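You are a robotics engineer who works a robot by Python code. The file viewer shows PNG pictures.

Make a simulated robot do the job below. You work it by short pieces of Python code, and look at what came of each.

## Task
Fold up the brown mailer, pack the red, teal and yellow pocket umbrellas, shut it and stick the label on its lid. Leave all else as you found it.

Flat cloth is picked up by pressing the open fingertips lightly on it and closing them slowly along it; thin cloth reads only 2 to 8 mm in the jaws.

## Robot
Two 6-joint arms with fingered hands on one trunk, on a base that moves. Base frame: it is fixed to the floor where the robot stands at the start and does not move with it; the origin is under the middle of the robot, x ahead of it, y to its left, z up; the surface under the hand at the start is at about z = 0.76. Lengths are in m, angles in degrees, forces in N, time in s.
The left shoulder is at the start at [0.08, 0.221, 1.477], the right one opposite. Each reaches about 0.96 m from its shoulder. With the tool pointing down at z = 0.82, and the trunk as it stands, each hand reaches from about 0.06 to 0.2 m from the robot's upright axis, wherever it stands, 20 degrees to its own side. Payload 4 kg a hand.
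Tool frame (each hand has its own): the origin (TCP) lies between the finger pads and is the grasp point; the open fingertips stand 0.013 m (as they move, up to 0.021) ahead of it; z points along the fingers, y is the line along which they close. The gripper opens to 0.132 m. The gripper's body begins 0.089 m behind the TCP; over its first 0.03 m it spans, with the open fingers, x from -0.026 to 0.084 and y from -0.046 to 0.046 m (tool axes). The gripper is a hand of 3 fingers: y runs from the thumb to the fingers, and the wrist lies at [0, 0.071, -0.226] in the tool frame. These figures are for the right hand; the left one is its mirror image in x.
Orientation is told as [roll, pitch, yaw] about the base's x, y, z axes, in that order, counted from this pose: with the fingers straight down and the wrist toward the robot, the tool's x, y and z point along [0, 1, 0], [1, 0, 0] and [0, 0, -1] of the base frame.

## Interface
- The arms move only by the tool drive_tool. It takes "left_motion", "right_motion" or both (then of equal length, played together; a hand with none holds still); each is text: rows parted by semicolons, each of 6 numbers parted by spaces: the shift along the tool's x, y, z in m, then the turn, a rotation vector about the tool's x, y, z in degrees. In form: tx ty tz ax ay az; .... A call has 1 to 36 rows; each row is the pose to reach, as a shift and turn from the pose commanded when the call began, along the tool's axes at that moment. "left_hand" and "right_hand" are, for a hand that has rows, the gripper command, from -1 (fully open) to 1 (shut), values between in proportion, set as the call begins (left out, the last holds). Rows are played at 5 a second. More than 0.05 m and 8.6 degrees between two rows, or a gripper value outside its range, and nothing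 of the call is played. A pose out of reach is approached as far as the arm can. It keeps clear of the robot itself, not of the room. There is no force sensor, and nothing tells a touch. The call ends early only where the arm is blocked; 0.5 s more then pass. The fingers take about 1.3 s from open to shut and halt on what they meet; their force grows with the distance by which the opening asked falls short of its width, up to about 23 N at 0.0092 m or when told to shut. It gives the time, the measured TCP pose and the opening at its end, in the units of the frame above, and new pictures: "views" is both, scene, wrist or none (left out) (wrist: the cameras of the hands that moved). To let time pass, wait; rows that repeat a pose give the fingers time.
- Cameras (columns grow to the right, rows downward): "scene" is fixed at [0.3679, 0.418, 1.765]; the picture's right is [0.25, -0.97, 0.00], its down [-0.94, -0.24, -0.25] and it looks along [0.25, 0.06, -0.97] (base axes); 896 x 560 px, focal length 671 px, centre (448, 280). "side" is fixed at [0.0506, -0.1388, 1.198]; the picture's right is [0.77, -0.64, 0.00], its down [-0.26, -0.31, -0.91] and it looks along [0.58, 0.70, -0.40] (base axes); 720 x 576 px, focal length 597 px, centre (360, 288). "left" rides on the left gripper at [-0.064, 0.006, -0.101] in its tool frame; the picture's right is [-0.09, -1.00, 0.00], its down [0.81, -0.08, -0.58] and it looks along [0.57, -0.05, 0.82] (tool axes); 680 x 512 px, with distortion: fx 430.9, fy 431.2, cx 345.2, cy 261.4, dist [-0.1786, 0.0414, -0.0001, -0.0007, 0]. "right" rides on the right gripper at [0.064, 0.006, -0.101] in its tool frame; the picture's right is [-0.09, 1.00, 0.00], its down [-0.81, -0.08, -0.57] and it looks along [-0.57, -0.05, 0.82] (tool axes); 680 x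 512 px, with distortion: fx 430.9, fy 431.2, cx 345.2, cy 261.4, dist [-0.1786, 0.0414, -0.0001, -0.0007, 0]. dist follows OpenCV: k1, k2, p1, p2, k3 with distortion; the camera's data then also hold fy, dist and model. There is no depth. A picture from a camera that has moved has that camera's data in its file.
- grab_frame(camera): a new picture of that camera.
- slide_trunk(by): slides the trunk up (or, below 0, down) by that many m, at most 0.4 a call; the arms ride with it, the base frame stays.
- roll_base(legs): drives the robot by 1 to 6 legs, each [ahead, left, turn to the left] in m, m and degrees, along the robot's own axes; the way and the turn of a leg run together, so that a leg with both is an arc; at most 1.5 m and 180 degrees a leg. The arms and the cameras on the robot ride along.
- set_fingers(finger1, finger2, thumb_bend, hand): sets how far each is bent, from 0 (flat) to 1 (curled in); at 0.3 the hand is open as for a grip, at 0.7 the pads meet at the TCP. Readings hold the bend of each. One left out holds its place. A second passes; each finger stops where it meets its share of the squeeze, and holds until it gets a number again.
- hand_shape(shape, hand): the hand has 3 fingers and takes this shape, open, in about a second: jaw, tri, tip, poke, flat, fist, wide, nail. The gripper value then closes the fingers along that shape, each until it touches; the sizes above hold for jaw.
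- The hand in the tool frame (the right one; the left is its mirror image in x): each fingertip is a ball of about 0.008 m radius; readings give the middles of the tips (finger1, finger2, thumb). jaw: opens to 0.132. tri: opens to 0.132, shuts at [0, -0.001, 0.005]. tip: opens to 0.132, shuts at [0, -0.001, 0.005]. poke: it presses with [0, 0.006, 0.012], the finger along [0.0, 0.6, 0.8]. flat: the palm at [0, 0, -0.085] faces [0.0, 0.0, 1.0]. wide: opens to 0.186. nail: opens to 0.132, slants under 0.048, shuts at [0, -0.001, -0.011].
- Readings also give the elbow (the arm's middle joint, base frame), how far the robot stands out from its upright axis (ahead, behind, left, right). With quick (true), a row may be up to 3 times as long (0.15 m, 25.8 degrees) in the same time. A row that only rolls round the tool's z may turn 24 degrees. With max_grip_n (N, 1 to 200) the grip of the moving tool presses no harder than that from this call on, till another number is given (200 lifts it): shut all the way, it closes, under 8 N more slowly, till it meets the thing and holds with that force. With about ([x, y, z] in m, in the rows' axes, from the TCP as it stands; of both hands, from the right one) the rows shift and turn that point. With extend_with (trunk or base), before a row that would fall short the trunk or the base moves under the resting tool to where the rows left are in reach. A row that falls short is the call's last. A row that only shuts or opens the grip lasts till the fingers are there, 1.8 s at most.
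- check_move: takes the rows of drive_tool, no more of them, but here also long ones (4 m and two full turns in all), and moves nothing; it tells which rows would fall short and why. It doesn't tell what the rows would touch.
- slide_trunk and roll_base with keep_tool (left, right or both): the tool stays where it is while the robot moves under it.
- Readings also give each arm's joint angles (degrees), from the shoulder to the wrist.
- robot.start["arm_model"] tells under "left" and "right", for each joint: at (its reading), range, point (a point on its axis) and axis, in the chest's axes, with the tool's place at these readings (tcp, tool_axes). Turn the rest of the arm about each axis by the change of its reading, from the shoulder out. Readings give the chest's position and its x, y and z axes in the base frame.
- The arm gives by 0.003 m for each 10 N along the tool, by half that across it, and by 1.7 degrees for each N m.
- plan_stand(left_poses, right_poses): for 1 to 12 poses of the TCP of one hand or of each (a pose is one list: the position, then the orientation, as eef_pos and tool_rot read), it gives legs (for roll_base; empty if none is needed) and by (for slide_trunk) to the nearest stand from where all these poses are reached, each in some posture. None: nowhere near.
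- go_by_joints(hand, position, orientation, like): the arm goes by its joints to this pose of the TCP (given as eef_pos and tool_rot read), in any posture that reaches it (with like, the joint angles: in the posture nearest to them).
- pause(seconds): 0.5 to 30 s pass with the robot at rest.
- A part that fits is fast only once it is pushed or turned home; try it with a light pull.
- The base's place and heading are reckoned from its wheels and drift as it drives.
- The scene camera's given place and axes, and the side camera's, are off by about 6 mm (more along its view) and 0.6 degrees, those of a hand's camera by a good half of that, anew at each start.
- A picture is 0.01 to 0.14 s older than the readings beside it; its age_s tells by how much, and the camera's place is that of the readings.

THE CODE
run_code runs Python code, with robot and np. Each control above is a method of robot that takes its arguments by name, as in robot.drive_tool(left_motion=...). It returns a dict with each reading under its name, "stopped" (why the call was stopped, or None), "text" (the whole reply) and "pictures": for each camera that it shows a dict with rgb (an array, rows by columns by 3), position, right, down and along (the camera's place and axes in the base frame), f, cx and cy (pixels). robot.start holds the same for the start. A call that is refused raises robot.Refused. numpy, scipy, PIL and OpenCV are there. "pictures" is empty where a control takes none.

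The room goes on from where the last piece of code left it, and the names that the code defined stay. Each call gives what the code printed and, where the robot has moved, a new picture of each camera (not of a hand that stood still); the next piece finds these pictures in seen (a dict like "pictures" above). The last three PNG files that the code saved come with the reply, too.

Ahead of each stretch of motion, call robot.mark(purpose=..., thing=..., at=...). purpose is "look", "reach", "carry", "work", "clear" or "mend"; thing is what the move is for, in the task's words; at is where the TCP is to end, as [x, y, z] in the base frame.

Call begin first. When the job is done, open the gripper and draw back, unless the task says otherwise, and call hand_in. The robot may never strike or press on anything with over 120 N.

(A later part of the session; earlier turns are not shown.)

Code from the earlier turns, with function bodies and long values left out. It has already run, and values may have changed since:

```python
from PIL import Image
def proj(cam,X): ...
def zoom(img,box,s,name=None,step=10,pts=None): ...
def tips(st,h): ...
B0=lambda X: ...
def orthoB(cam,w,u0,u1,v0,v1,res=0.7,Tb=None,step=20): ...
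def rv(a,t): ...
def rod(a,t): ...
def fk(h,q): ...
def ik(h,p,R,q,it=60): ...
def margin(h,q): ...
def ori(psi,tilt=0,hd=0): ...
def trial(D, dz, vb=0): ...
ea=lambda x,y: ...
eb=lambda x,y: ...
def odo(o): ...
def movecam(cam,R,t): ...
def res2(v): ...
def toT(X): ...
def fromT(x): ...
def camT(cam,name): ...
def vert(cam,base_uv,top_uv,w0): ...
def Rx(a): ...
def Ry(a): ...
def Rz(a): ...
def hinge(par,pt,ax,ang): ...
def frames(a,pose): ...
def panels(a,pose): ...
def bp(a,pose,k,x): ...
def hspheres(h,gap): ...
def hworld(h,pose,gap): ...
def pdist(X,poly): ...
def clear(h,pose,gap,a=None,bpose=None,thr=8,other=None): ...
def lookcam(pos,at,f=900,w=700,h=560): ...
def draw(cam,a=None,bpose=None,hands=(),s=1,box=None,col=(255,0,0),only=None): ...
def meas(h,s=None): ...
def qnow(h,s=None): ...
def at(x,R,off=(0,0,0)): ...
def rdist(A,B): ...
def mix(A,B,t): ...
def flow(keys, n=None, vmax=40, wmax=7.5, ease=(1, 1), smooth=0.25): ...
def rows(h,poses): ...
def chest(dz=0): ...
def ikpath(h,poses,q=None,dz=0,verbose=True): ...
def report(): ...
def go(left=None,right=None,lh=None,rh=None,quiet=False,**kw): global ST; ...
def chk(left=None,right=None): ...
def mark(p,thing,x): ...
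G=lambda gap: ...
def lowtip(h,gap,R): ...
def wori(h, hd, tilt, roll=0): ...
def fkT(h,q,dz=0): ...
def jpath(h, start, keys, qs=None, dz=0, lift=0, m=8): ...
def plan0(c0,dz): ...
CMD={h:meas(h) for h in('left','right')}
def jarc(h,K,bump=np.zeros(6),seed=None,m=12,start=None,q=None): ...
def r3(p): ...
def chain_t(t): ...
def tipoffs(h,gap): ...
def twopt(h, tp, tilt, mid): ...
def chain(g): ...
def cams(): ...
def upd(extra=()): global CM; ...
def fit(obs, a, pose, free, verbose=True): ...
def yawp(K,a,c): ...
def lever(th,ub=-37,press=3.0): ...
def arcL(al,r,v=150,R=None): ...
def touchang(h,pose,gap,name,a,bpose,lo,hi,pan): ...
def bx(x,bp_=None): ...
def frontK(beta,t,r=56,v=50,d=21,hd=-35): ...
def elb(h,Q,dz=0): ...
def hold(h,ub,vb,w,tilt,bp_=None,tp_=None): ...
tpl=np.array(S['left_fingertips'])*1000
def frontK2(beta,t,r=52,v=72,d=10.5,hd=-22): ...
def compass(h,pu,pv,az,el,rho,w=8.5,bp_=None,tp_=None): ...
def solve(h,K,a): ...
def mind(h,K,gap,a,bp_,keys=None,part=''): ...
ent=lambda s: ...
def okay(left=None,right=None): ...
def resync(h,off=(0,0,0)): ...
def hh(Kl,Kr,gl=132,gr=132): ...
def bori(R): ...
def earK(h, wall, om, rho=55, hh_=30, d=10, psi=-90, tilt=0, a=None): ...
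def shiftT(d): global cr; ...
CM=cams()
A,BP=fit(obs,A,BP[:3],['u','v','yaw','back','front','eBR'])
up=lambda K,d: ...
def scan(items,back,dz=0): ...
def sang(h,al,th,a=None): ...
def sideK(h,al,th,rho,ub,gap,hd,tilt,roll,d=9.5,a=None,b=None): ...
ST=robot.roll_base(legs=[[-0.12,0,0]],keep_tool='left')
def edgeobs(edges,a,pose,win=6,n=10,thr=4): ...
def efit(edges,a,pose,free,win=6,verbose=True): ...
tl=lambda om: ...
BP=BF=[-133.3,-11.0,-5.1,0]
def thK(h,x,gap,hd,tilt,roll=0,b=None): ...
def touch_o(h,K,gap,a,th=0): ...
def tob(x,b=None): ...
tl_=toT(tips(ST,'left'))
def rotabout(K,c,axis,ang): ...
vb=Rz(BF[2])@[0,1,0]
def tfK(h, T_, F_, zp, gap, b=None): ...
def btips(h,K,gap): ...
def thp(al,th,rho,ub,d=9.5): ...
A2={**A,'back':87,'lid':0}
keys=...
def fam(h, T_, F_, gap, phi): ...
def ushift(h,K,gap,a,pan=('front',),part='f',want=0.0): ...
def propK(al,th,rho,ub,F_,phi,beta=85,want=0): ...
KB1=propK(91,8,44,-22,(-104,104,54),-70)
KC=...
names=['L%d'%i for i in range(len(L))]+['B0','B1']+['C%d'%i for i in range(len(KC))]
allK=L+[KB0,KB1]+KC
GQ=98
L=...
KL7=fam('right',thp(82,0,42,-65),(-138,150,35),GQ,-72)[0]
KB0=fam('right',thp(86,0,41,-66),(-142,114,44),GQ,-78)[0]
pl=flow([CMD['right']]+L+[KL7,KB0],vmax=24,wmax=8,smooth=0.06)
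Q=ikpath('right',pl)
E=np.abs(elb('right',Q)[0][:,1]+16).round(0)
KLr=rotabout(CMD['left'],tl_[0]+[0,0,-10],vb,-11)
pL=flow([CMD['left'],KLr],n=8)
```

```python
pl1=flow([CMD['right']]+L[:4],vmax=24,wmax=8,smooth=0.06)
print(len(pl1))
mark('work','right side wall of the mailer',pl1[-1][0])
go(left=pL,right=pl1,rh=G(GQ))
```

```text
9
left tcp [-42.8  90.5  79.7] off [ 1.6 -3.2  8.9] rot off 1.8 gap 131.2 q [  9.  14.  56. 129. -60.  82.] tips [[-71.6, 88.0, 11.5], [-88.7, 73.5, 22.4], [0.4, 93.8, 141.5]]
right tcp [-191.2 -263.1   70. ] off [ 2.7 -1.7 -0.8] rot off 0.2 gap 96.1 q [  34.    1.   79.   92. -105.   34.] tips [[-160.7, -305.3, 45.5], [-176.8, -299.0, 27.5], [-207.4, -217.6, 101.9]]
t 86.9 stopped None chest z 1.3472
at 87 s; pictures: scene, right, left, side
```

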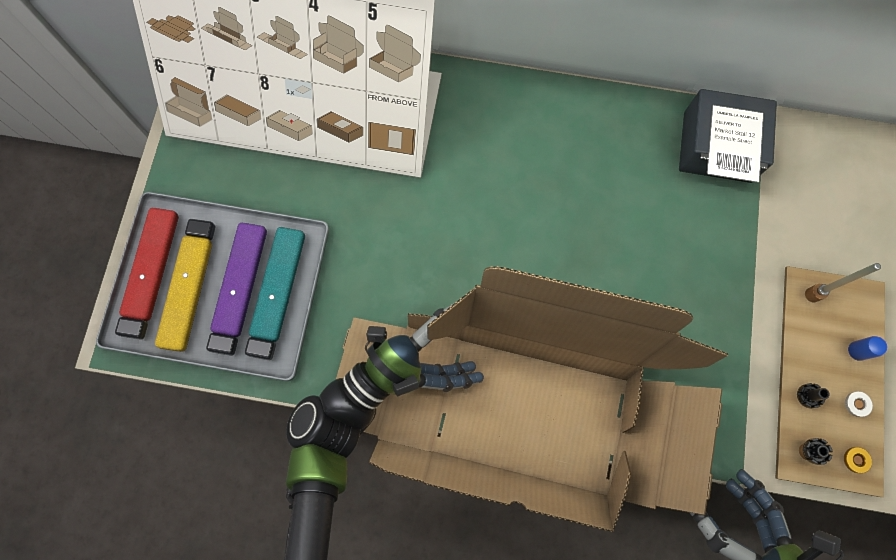

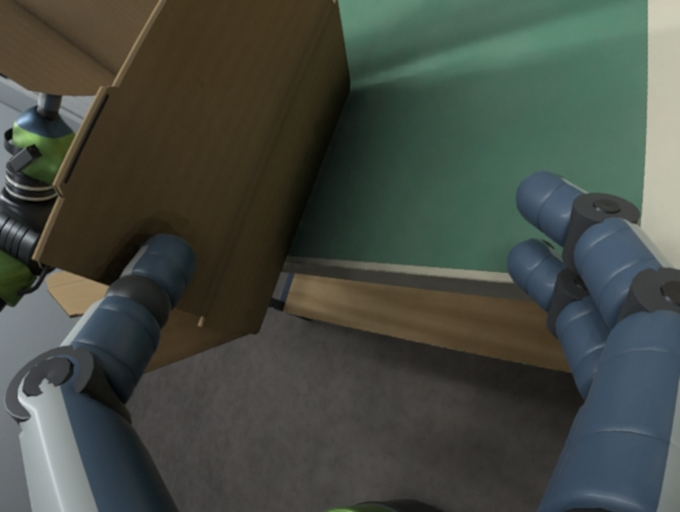

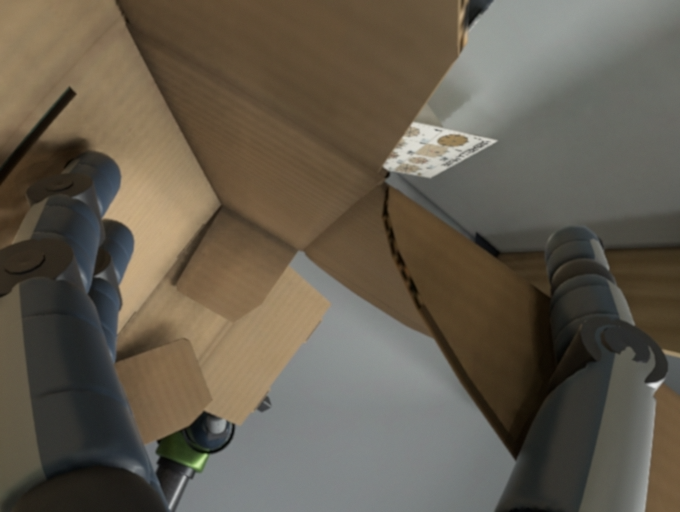

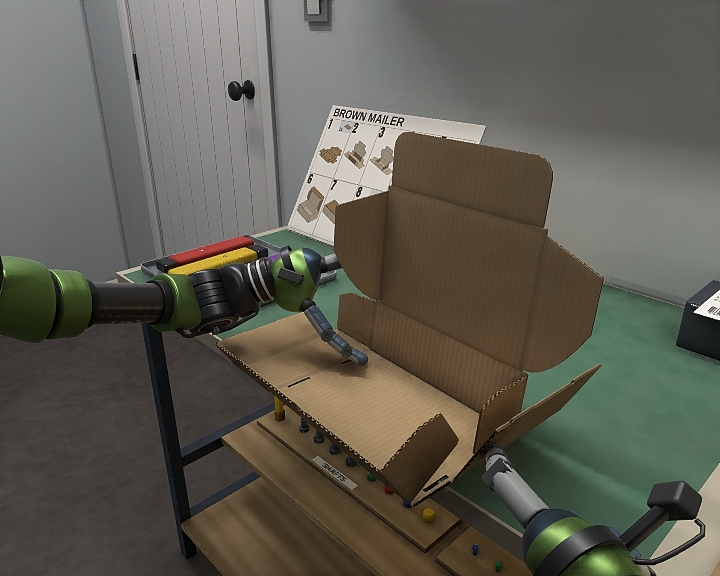

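```python
upd()
A.update(back=86,lid=-1,oR=55,rR=1,iR=1)
obs=[('scene','iR',(79,-293),(721,389)),('scene','iR',(-79,-293),(708,512)),('scene','iL',(79,293),(353,318)),('scene','front',(-162.7,-128),(612,528)),('scene','wR',(298.5,-189.7),(727,354)),
('side','iR',(79,-293),(601,364)),('side','back',(163.5,-128),(527,373)),('side','wR',(298.5,-189.7),(603,278)),('side','lid',(328,-120),(546,229)),('side','iL',(79,293),(303,313)),('side','front',(-162.7,-128),(380,472))]
a_,b_=fit(obs,A,BP,['u','v','yaw','oR','back','lid','front'])
Image.fromarray(draw(CM['scene'],a_,b_,s=2.5,box=(330,250,770,560))).save('a.png')
Image.fromarray(np.hstack([draw(CM['left'],a_,b_),draw(CM['right'],a_,b_)])).save('b.png')
Image.fromarray(draw(CM['side'],a_,b_,s=2.5,box=(200,120,640,540))).save('c.png')
```

```text
{'u': np.float64(-129.5), 'v': np.float64(-11.5), 'yaw': np.float64(-3.6), 'oR': np.float64(56.9), 'back': np.float64(83.6), 'lid': np.float64(2.0), 'front': np.float64(57.0)} res [2.4 2.8 0.5 2.6 0.8 1.6 0.3 1.4 0.6 1.4 1.5]
at 87 s; pictures: a.png, b.png, c.png
```

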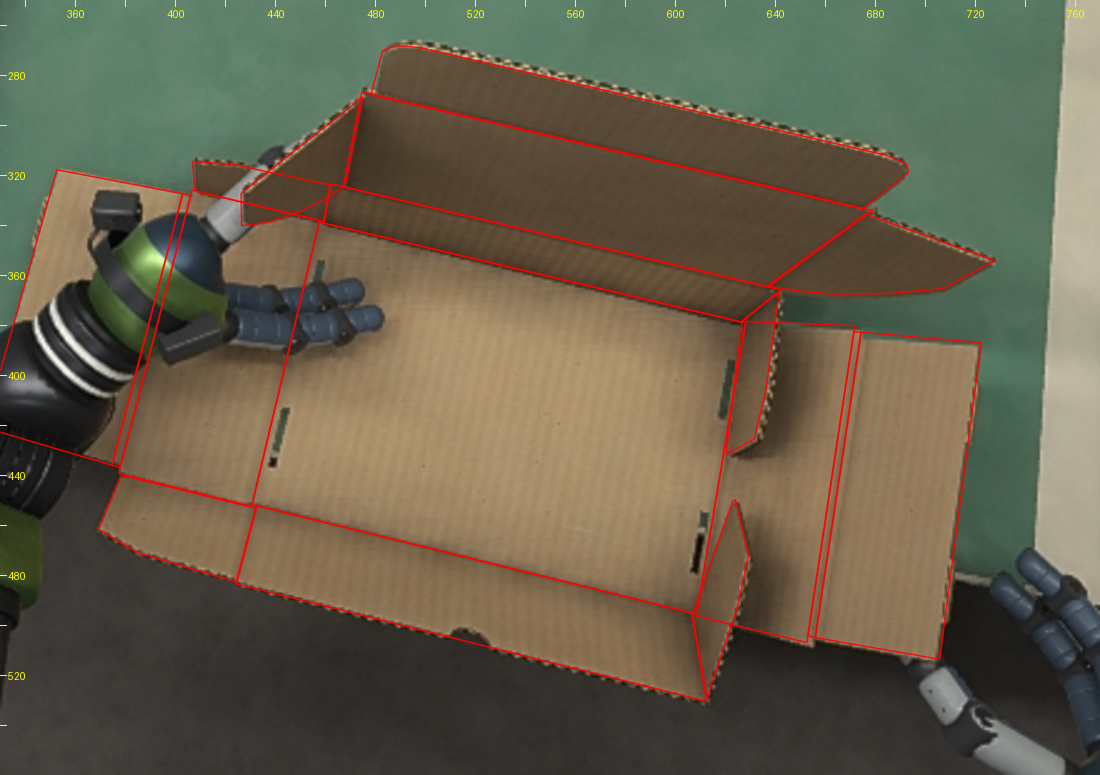

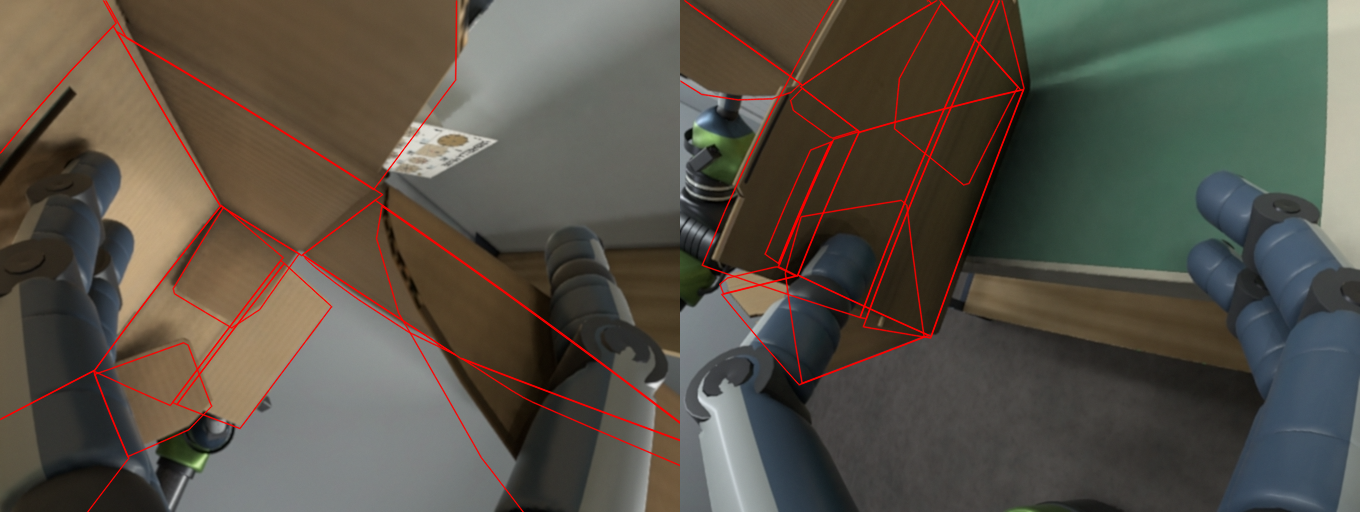

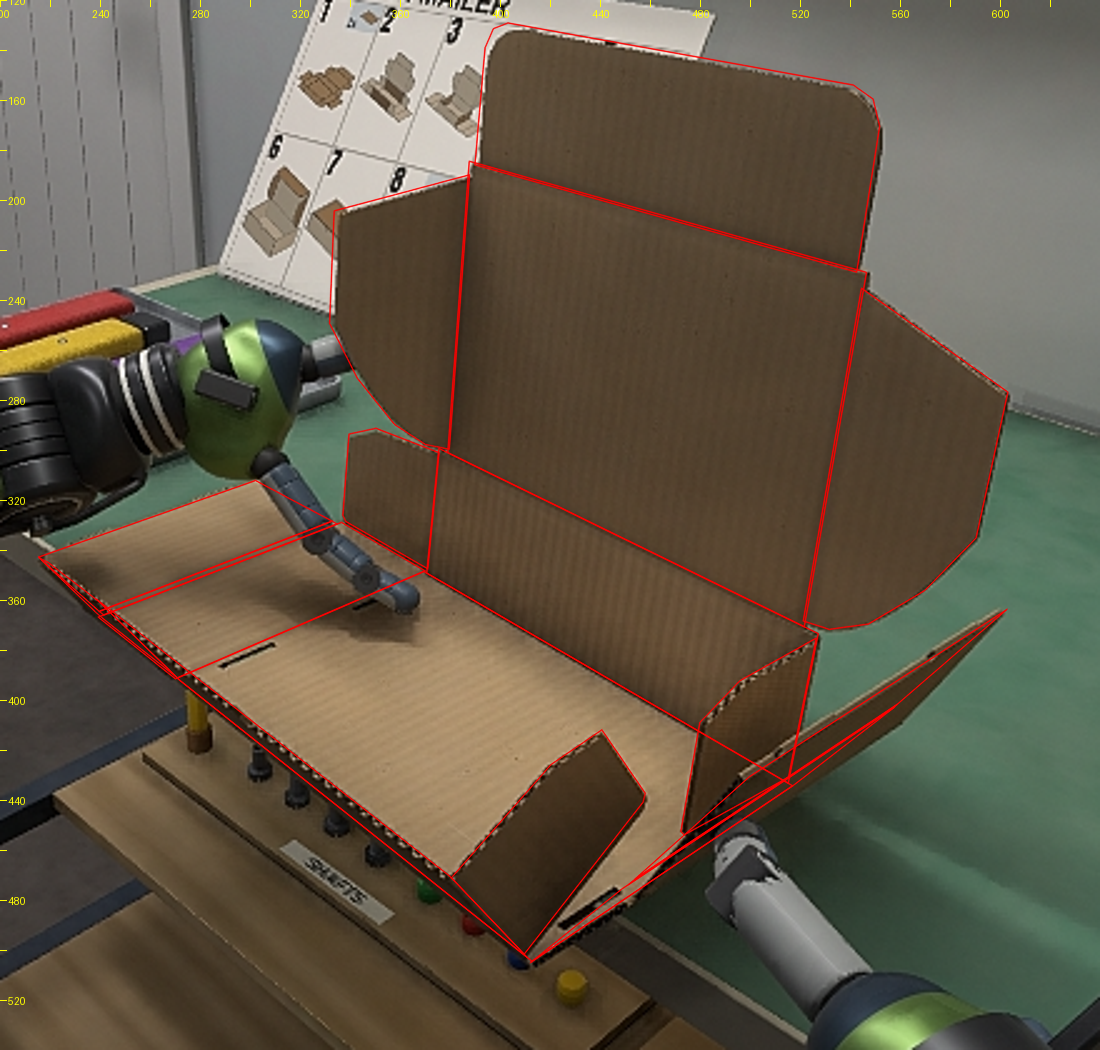

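```python
A.update(a_); A.update(rR=0,iR=0,oR=0); BP=BF=[-129.2,-12.3,-3.6,0]; A2={**A,'back':87,'lid':2}
L2=[sideK('right',al,0,rho,ub,GQ,hd,t,r) for al,rho,ub,hd,t,r in((67,44,-62,55,73,-70),(76,43,-62,60,78,-104))]
KL7=fam('right',thp(82,0,42,-65),(-138,150,35),GQ,-72)[0]
KB0=fam('right',thp(86,0,41,-66),(-142,114,44),GQ,-78)[0]
pl=flow([CMD['right']]+L2+[KL7,KB0],vmax=24,wmax=8,smooth=0.06)
Q=ikpath('right',pl); E=np.abs(elb('right',Q)[0][:,1]+16).round(0)
print(E,[clear('right',K,GQ,{**A2,'front':57,'oR':170},BF,8) for K in pl])
vb=Rz(BF[2])@[0,1,0]; pin=CMD['left'][0]+CMD['left'][1]@tpl[0]
pL=flow([CMD['left'],rotabout(CMD['left'],pin,vb,-3)],n=4)
if okay(left=pL,right=pl) and E.min()>195:
    mark('work','right side wall of the mailer',pl[-1][0]); go(left=pL,right=pl)
```

```text
right 15 rows; end q [ 13. -18.  89. 133. -54.  95.] margins [74. 48. 58. 31. 10. 69.] min|q6| 54 step 9 err 0.0000 elbow [-723. -219.  217.]
[249. 250. 251. 251. 249. 243. 237. 230. 225. 221. 218. 215. 206. 203.
 203.] ['', '', '', '', '', '', '', '', '', '', '', '', '', '', '']
left tcp [-47.6  91.7  80.7] off [ 0.5 -2.2  8.6] rot off 1.7 gap 131.8 q [  9.  15.  54. 131. -63.  78.] tips [[-73.1, 88.2, 10.5], [-90.3, 74.5, 21.0], [-7.0, 94.0, 144.3]]
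right tcp [-241.  -139.    83.8] off [ 2.2  1.3 -1.6] rot off 0.2 gap 98.0 q [ 14. -18.  89. 133. -54.  96.] tips [[-266.7, -121.8, 35.3], [-279.8, -110.1, 52.8], [-201.5, -155.8, 123.9]]
t 90.5 stopped None chest z 1.3472
at 91 s; pictures: scene, right, left, side
```

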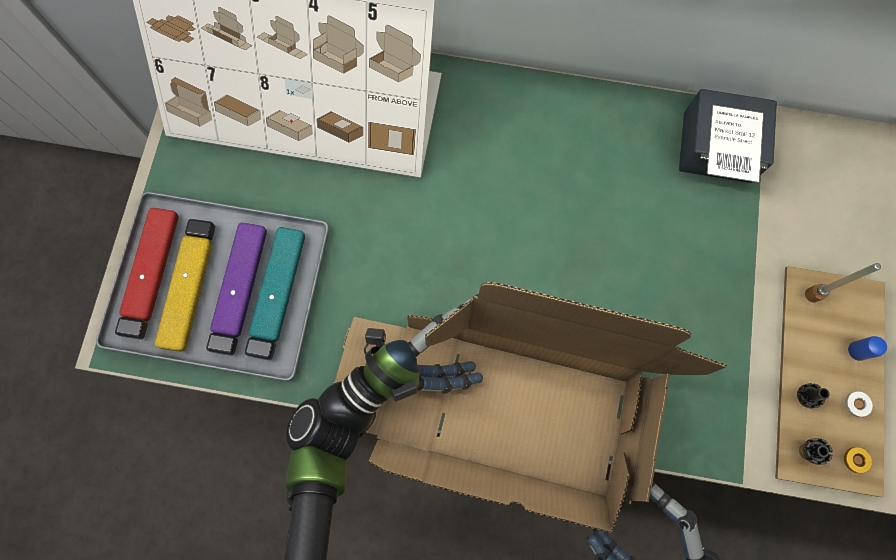

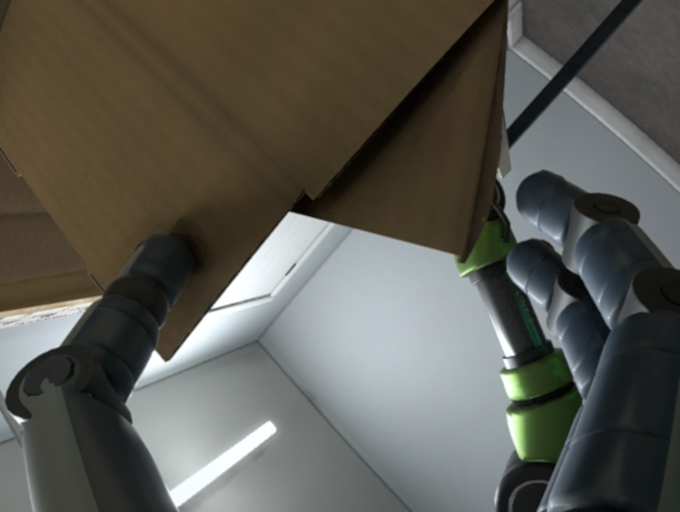

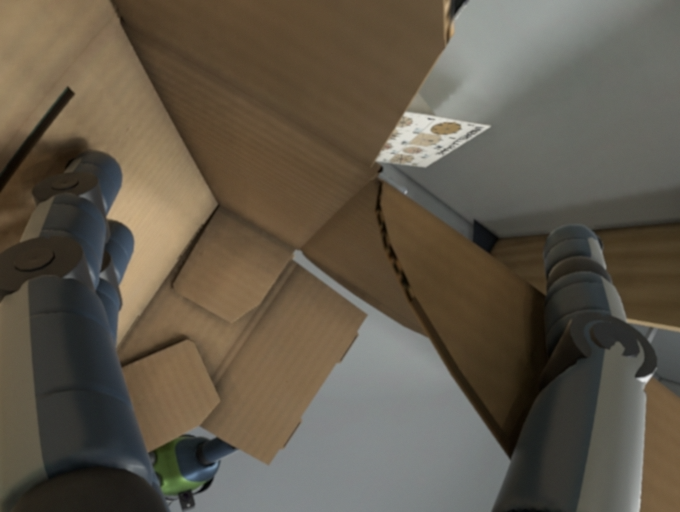

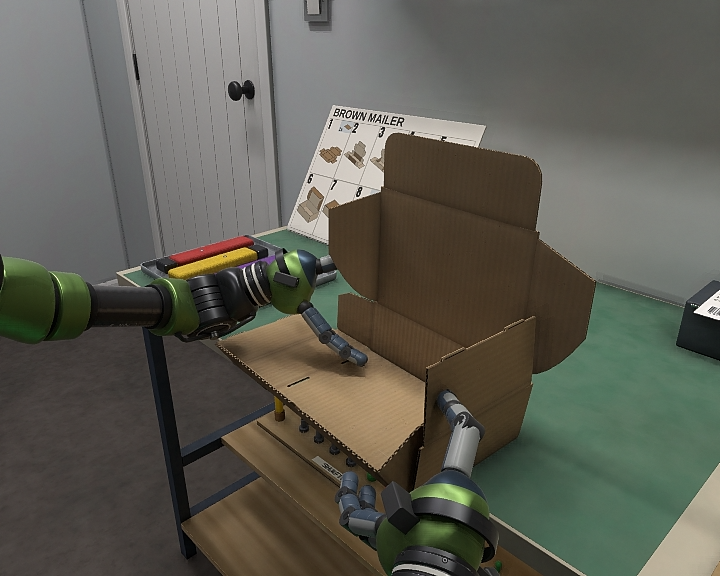

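```python
upd()
A.update(back=87,oR=83,rR=3,iR=3)
obs=[('scene','iR',(79,-293),(668,375)),('scene','iR',(-79,-293),(650,500)),('scene','iL',(79,293),(354,318)),('scene','front',(-162.7,-128),(612,528)),('scene','wR',(298.5,-189.7),(725,366)),
('side','iR',(79,-293),(536,317)),('side','iR',(-79,-293),(427,368)),('side','wR',(298.5,-189.7),(596,282)),('side','lid',(328,-120),(540,232)),('side','iL',(79,293),(303,313)),('side','front',(-162.7,-128),(380,472)),
('right','front',(-162.7,-128),(462,256)),('right','oR',(-86,-210),(314,199)),('right','iR',(-79,-293),(167,361)),('left','iR',(79,-293),(366,317)),('left','iR',(-79,-293),(269,463))]
a_,b_=fit(obs,A,BP,['u','v','yaw','oR','iR','back','lid','front'])
Image.fromarray(draw(CM['scene'],a_,b_,s=2.5,box=(330,250,770,560))).save('a.png')
Image.fromarray(np.hstack([draw(CM['left'],a_,b_),draw(CM['right'],a_,b_,[('right',meas('right'),98)])])).save('b.png')
```

```text
{'u': np.float64(-129.3), 'v': np.float64(-9.5), 'yaw': np.float64(-4.5), 'oR': np.float64(80.0), 'iR': np.float64(10.7), 'back': np.float64(98.1), 'lid': np.float64(-16.7), 'front': np.float64(57.3)} res [3.  3.8 3.3 3.6 1.2 2.5 1.7 1.3 1.2 2.1 5.1 6.1 4.5 4.4 3.8 7.4]
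at 91 s; pictures: a.png, b.png
```

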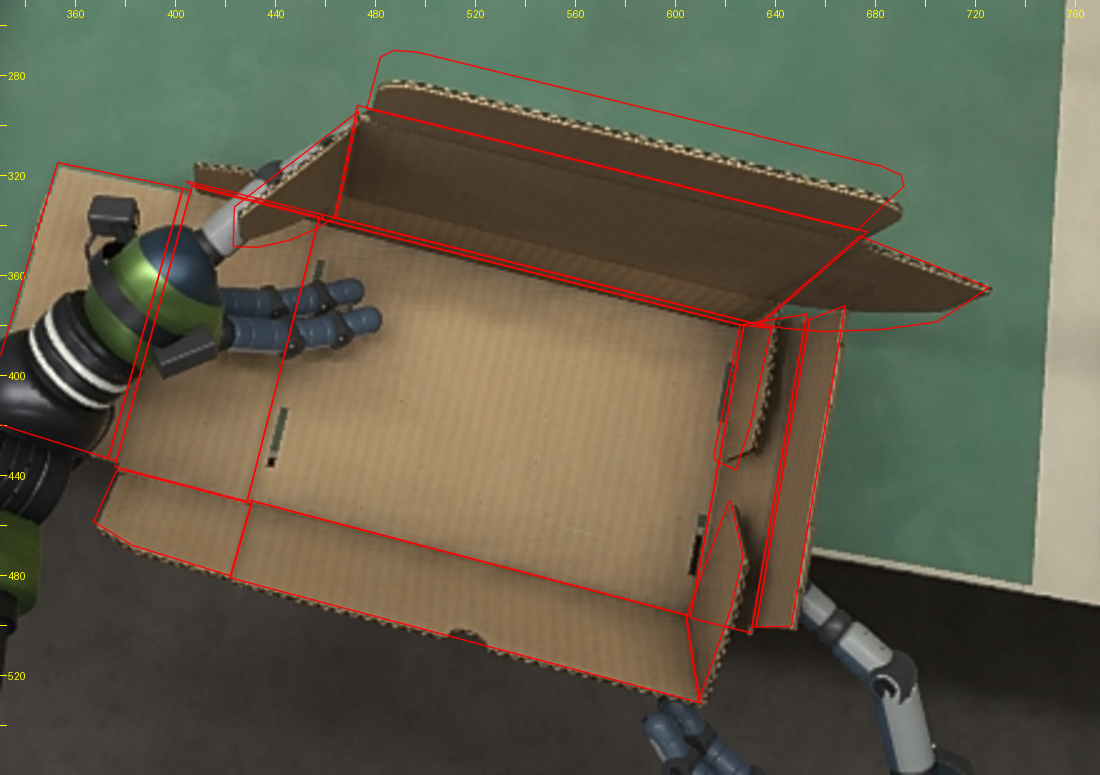

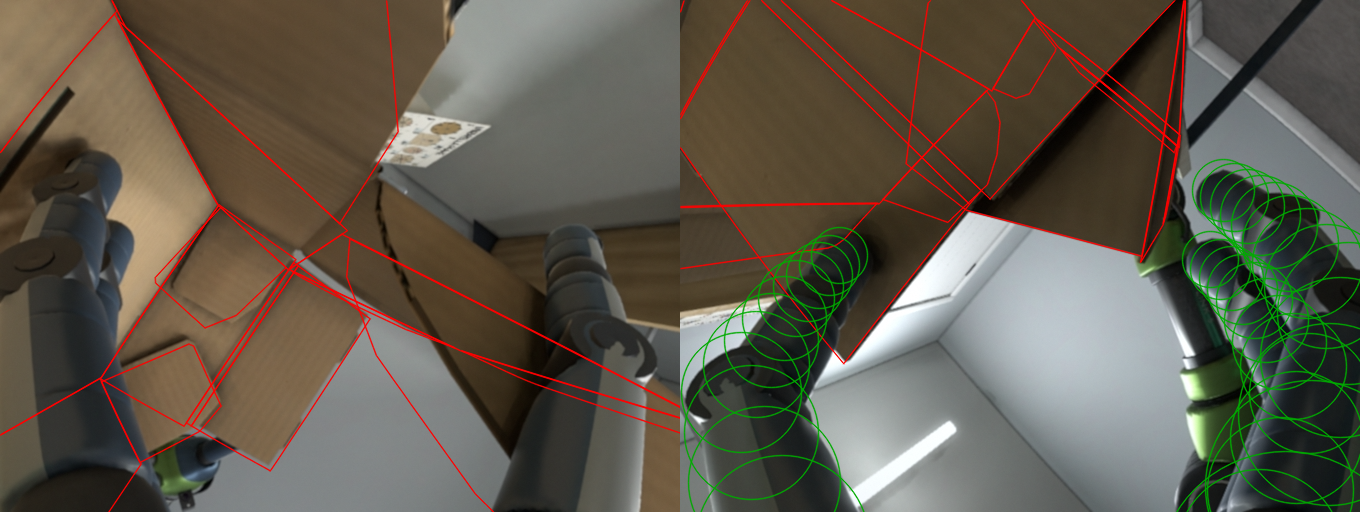

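```python
BP=BF=[-129.3,-11.3,-3.8,0]; A.update(back=86.5,lid=2,oR=80,rR=6,iR=6,front=57); A2={**A,'oR':0,'rR':0,'iR':0}
KB1=propK(90,8,44,-18,(-104,104,54),-70,84)
KC=[propK(90,th,rho,ub,(-104,104,54),phi,84) for th,rho,ub,phi in((25,47,-14,-66),(45,50,-8,-60),(62,52,-3,-53),(78,53,0,-46),(92,53,2,-38))]
for K in [KB1]+KC: print(btips('right',K,GQ),clear('right',K,GQ,{**A2,'front':84,'oR':170},BF,6))
pb=flow([CMD['right'],KB1,KC[0]],vmax=16,wmax=6,smooth=0.06)
Q=ikpath('right',pb); E=np.abs(elb('right',Q)[0][:,1]+16).round(0); print(E)
for K in pb: print(btips('right',K,GQ))
if okay(right=pb) and E.min()>195:
    mark('work','front wall and right inner wall of the mailer',pb[-1][0]); go(right=pb)
```

```text
[[-99.0, -111.0, 47.0], [-110.0, -98.0, 65.0], [-21.0, -133.0, 129.0]] front/f1tip:0 front/f1:3
[[-99.0, -110.0, 48.0], [-112.0, -98.0, 65.0], [-19.0, -118.0, 131.0]] front/f1tip:0 front/f1:3
[[-99.0, -109.0, 49.0], [-112.0, -97.0, 65.0], [-15.0, -100.0, 126.0]] front/f1tip:0 front/f1:2
[[-99.0, -109.0, 48.0], [-111.0, -96.0, 65.0], [-9.0, -86.0, 117.0]] front/f1tip:0 front/f1:1 eFR/f1:5
[[-99.0, -110.0, 47.0], [-110.0, -95.0, 63.0], [-4.0, -77.0, 104.0]] front/f1tip:0 front/f1:1 eFR/f1:4
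[[-99.0, -112.0, 47.0], [-109.0, -95.0, 61.0], [0.0, -74.0, 91.0]] front/f1tip:0 front/f1:1 eFR/f1:3
right 6 rows; end q [ 11. -12.  93. 112. -48. 113.] margins [94. 48. 54. 32. 63. 59.] min|q6| 43 step 6 err 0.0000 elbow [-682. -231.  210.]
[204. 207. 210. 213. 214. 215.]
[[-129.0, -120.0, 38.0], [-141.0, -108.0, 55.0], [-59.0, -148.0, 125.0]]
[[-120.0, -117.0, 41.0], [-132.0, -105.0, 58.0], [-48.0, -143.0, 127.0]]
[[-109.0, -113.0, 44.0], [-120.0, -101.0, 62.0], [-33.0, -138.0, 128.0]]
[[-99.0, -110.0, 48.0], [-111.0, -98.0, 65.0], [-21.0, -130.0, 130.0]]
[[-99.0, -110.0, 48.0], [-111.0, -98.0, 65.0], [-20.0, -123.0, 131.0]]
[[-99.0, -110.0, 48.0], [-112.0, -98.0, 65.0], [-19.0, -118.0, 131.0]]
left tcp [-46.8  91.2  80.7] off [ 1.2 -2.7  8.6] rot off 1.6 gap 131.6 q [  9.  15.  54. 132. -63.  78.] tips [[-72.6, 87.7, 10.0], [-89.4, 73.8, 20.9], [-7.1, 95.1, 144.5]]
right tcp [-198.8 -122.8   94.1] off [ 2.3 -1.1 -1.2] rot off 0.4 gap 98.7 q [ 11. -12.  93. 113. -48. 113.] tips [[-233.3, -115.0, 46.6], [-244.2, -102.7, 65.0], [-153.6, -129.5, 130.2]]
t 92.3 stopped None chest z 1.3472
at 92 s; pictures: scene, right, side
```

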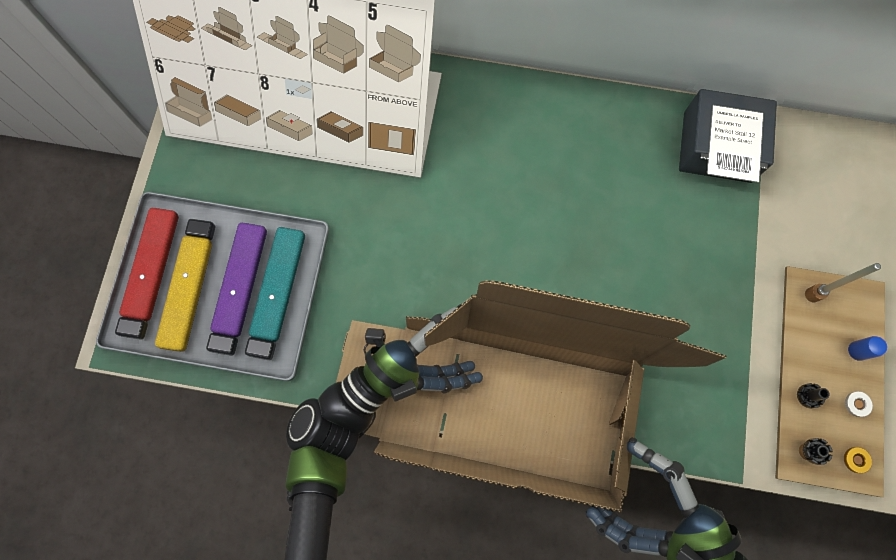

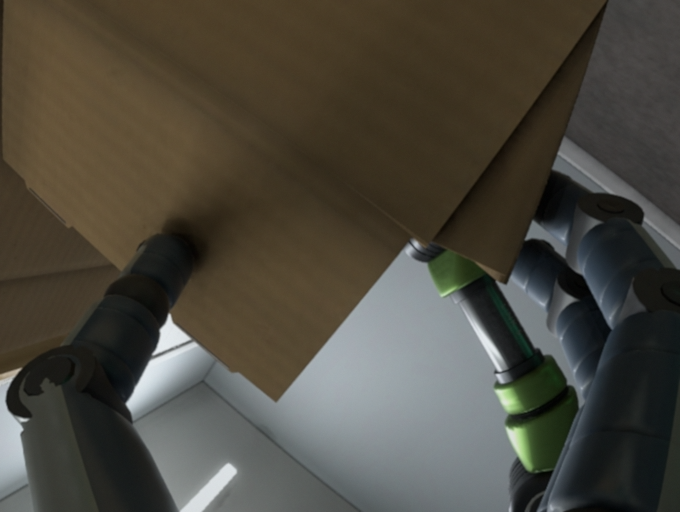

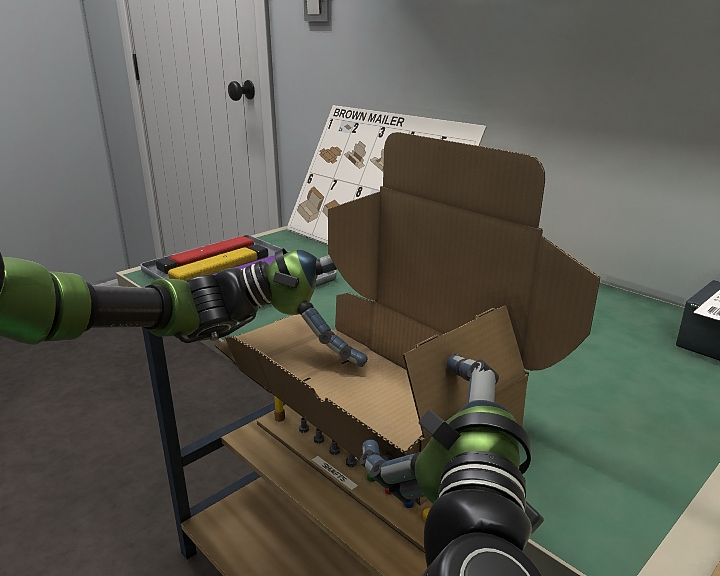

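```python
upd(('left',))
A.update(front=76,oR=90,rR=12,iR=12)
a_,b_=efit([('scene','iL',(79,293),(80,275)),('scene','iL',(79,293),(62,293)),('scene','iL',(25,293),(5,293)),('scene','tuck',(402,-95),(402,95)),('scene','base',(85,-60),(85,100))][:3]+[('scene','base',(85,-60),(85,100))],A,[-126,-10,-1.5],['u','v','yaw'],win=5)
zoom(CM['scene']['rgb'],(560,330,700,540),5,'a.png',step=10)
Image.fromarray(np.hstack([draw(CM['left'],A,b_),draw(CM['right'],A,b_)])).save('b.png')
Image.fromarray(draw(CM['scene'],A,b_,s=2.5,box=(330,250,770,560))).save('c.png')
```

```text
{'u': -128.8, 'v': -13.0, 'yaw': -2.7} n 40 rms 0.17
at 92 s; pictures: a.png, b.png, c.png
```

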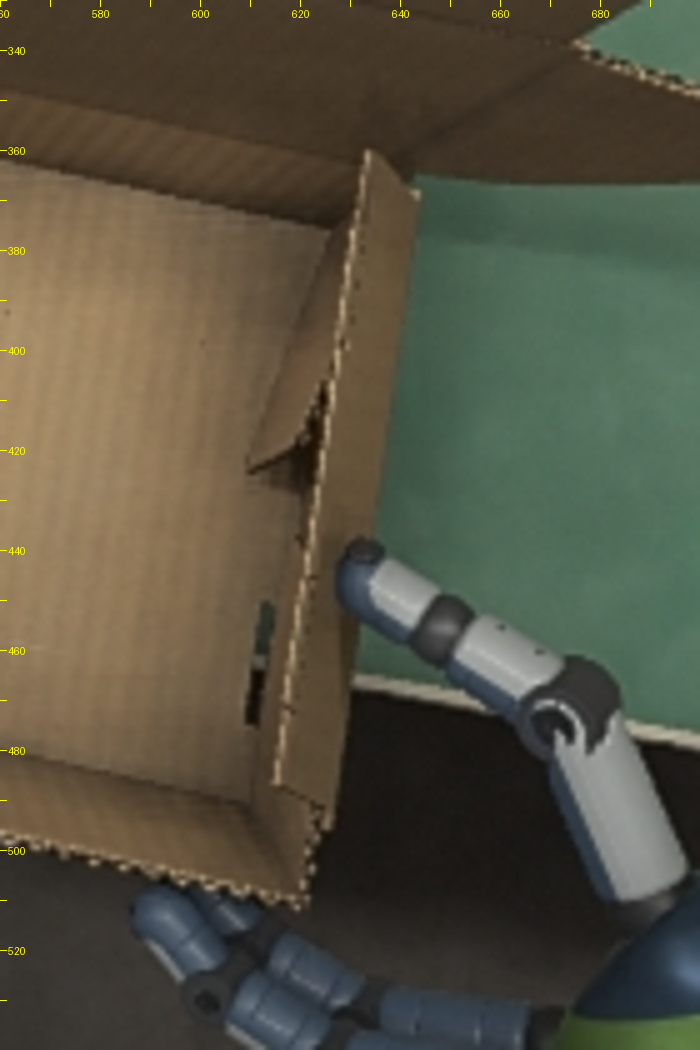

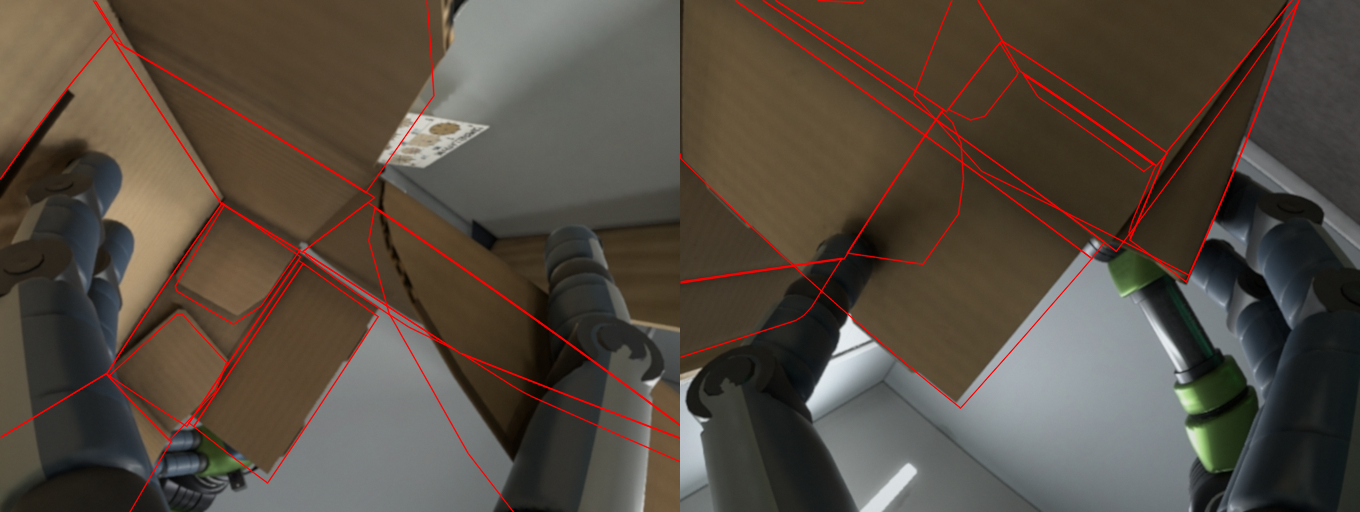

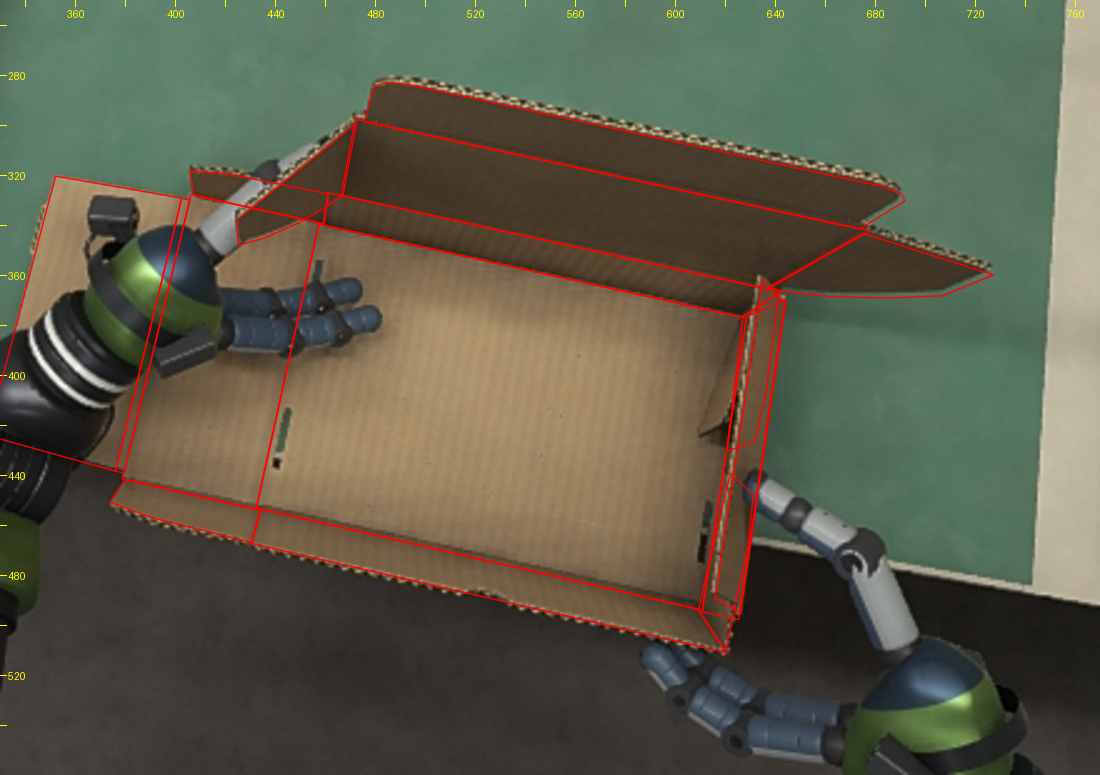

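```python
obs=[('right','front',(-162.7,-128),(505,281)),('right','oR',(-86,-210),(428,243)),('right','iR',(-79,-293),(276,402)),('right','iR',(79,-293),(4,160)),('right','iR',(-82.5,-215),(408,240)),('right','oR',(-86,-130.5),(607,0))]
a_,b_=fit(obs,A,[-127.5,-12,-2.2],['u','v','oR','iR','front'])
obs=[('scene','iR',(79,-293),(633.5,360.5)),('scene','iR',(-79,-293),(615,487)),('scene','iL',(79,293),(352.5,321)),('scene','front',(-162.7,-128),(621,511)),('scene','oR',(86,-210),(644,368)),('scene','oR',(-86,-210),(626.5,495)),('scene','base',(85,-128),(626,376)),('scene','base',(-85,-128),(609,491))]
a3,b3=fit(obs,A,b_,['u','v','yaw','oR','iR','front'])
print([tob(x,b_).round(1) for x in toT(tips(ST,'right'))])
zoom(CM['right']['rgb'],(380,0,680,320),3,'a.png',step=20)
```

```text
{'u': np.float64(-126.8), 'v': np.float64(-1.6), 'oR': np.float64(95.4), 'iR': np.float64(-3.5), 'front': np.float64(72.7)} res [4.9 3.1 3.2 5.8 5.9 3. ]
{'u': np.float64(-127.4), 'v': np.float64(-12.9), 'yaw': np.float64(-2.3), 'oR': np.float64(89.6), 'iR': np.float64(14.0), 'front': np.float64(74.3)} res [0.8 0.2 1.1 0.1 0.1 1.  1.  1.1]
[array([-102.2, -117.4,   46.6]), array([-113.4, -105.5,   65. ]), array([ -21.9, -128.9,  130.2])]
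at 92 s; pictures: a.png
```

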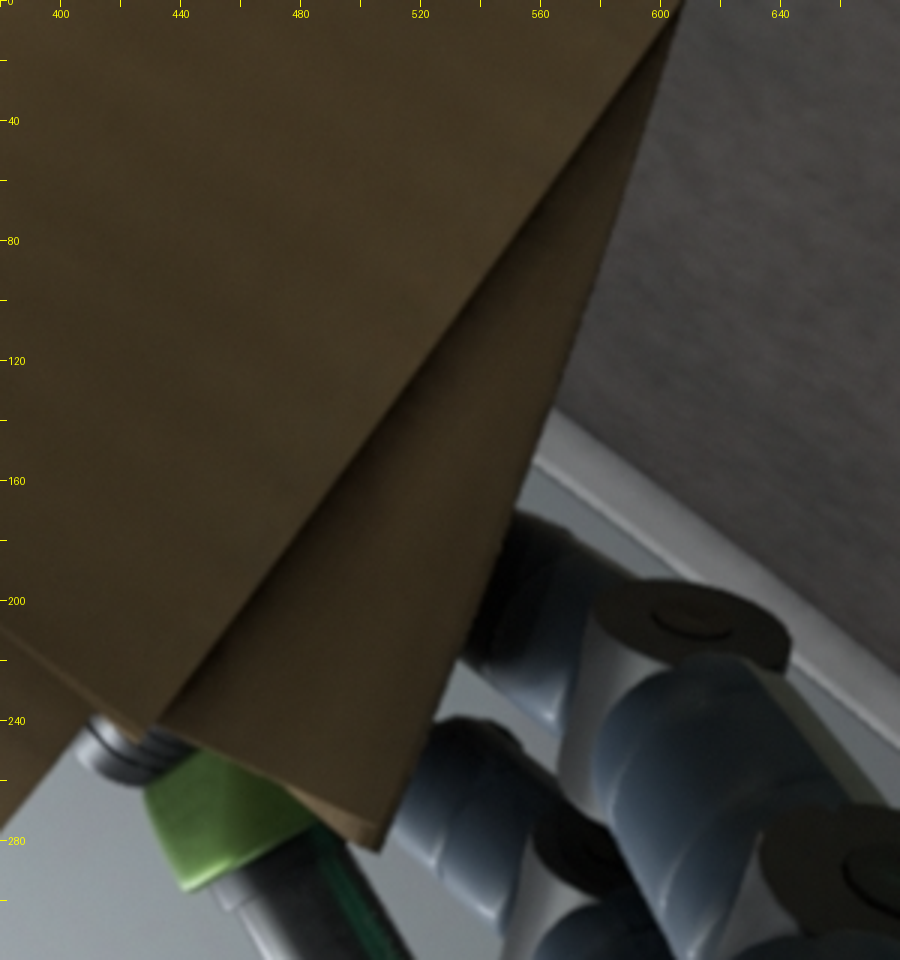

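```python
tp_=toT(tips(ST,'right'))
zoom(CM['side']['rgb'],(340,330,480,500),6,'a.png',step=10,pts=[proj(CM['side'],x) for x in tp_])
zoom(CM['scene']['rgb'],(570,430,690,550),7,'b.png',step=10,pts=[proj(CM['scene'],x) for x in tp_])
Image.fromarray(draw(CM['side'],a3,b3,s=3,box=(200,280,560,520),only=['front','eFL','base','oR','iR'])).save('c.png')
print(ST['right_bend'],ST['right_fingertips'],tipoffs('right',98))
```

```text
[0.39, 0.41, 0.4] [[0.0125, 0.0577, 0.0051], [-0.0121, 0.056, 0.0047], [0.0002, -0.0581, 0.0042]] [[ 12.   57.3   4.8]
 [-12.   57.3   4.8]
 [  0.  -57.3   4.1]]
at 92 s; pictures: a.png, b.png, c.png
```

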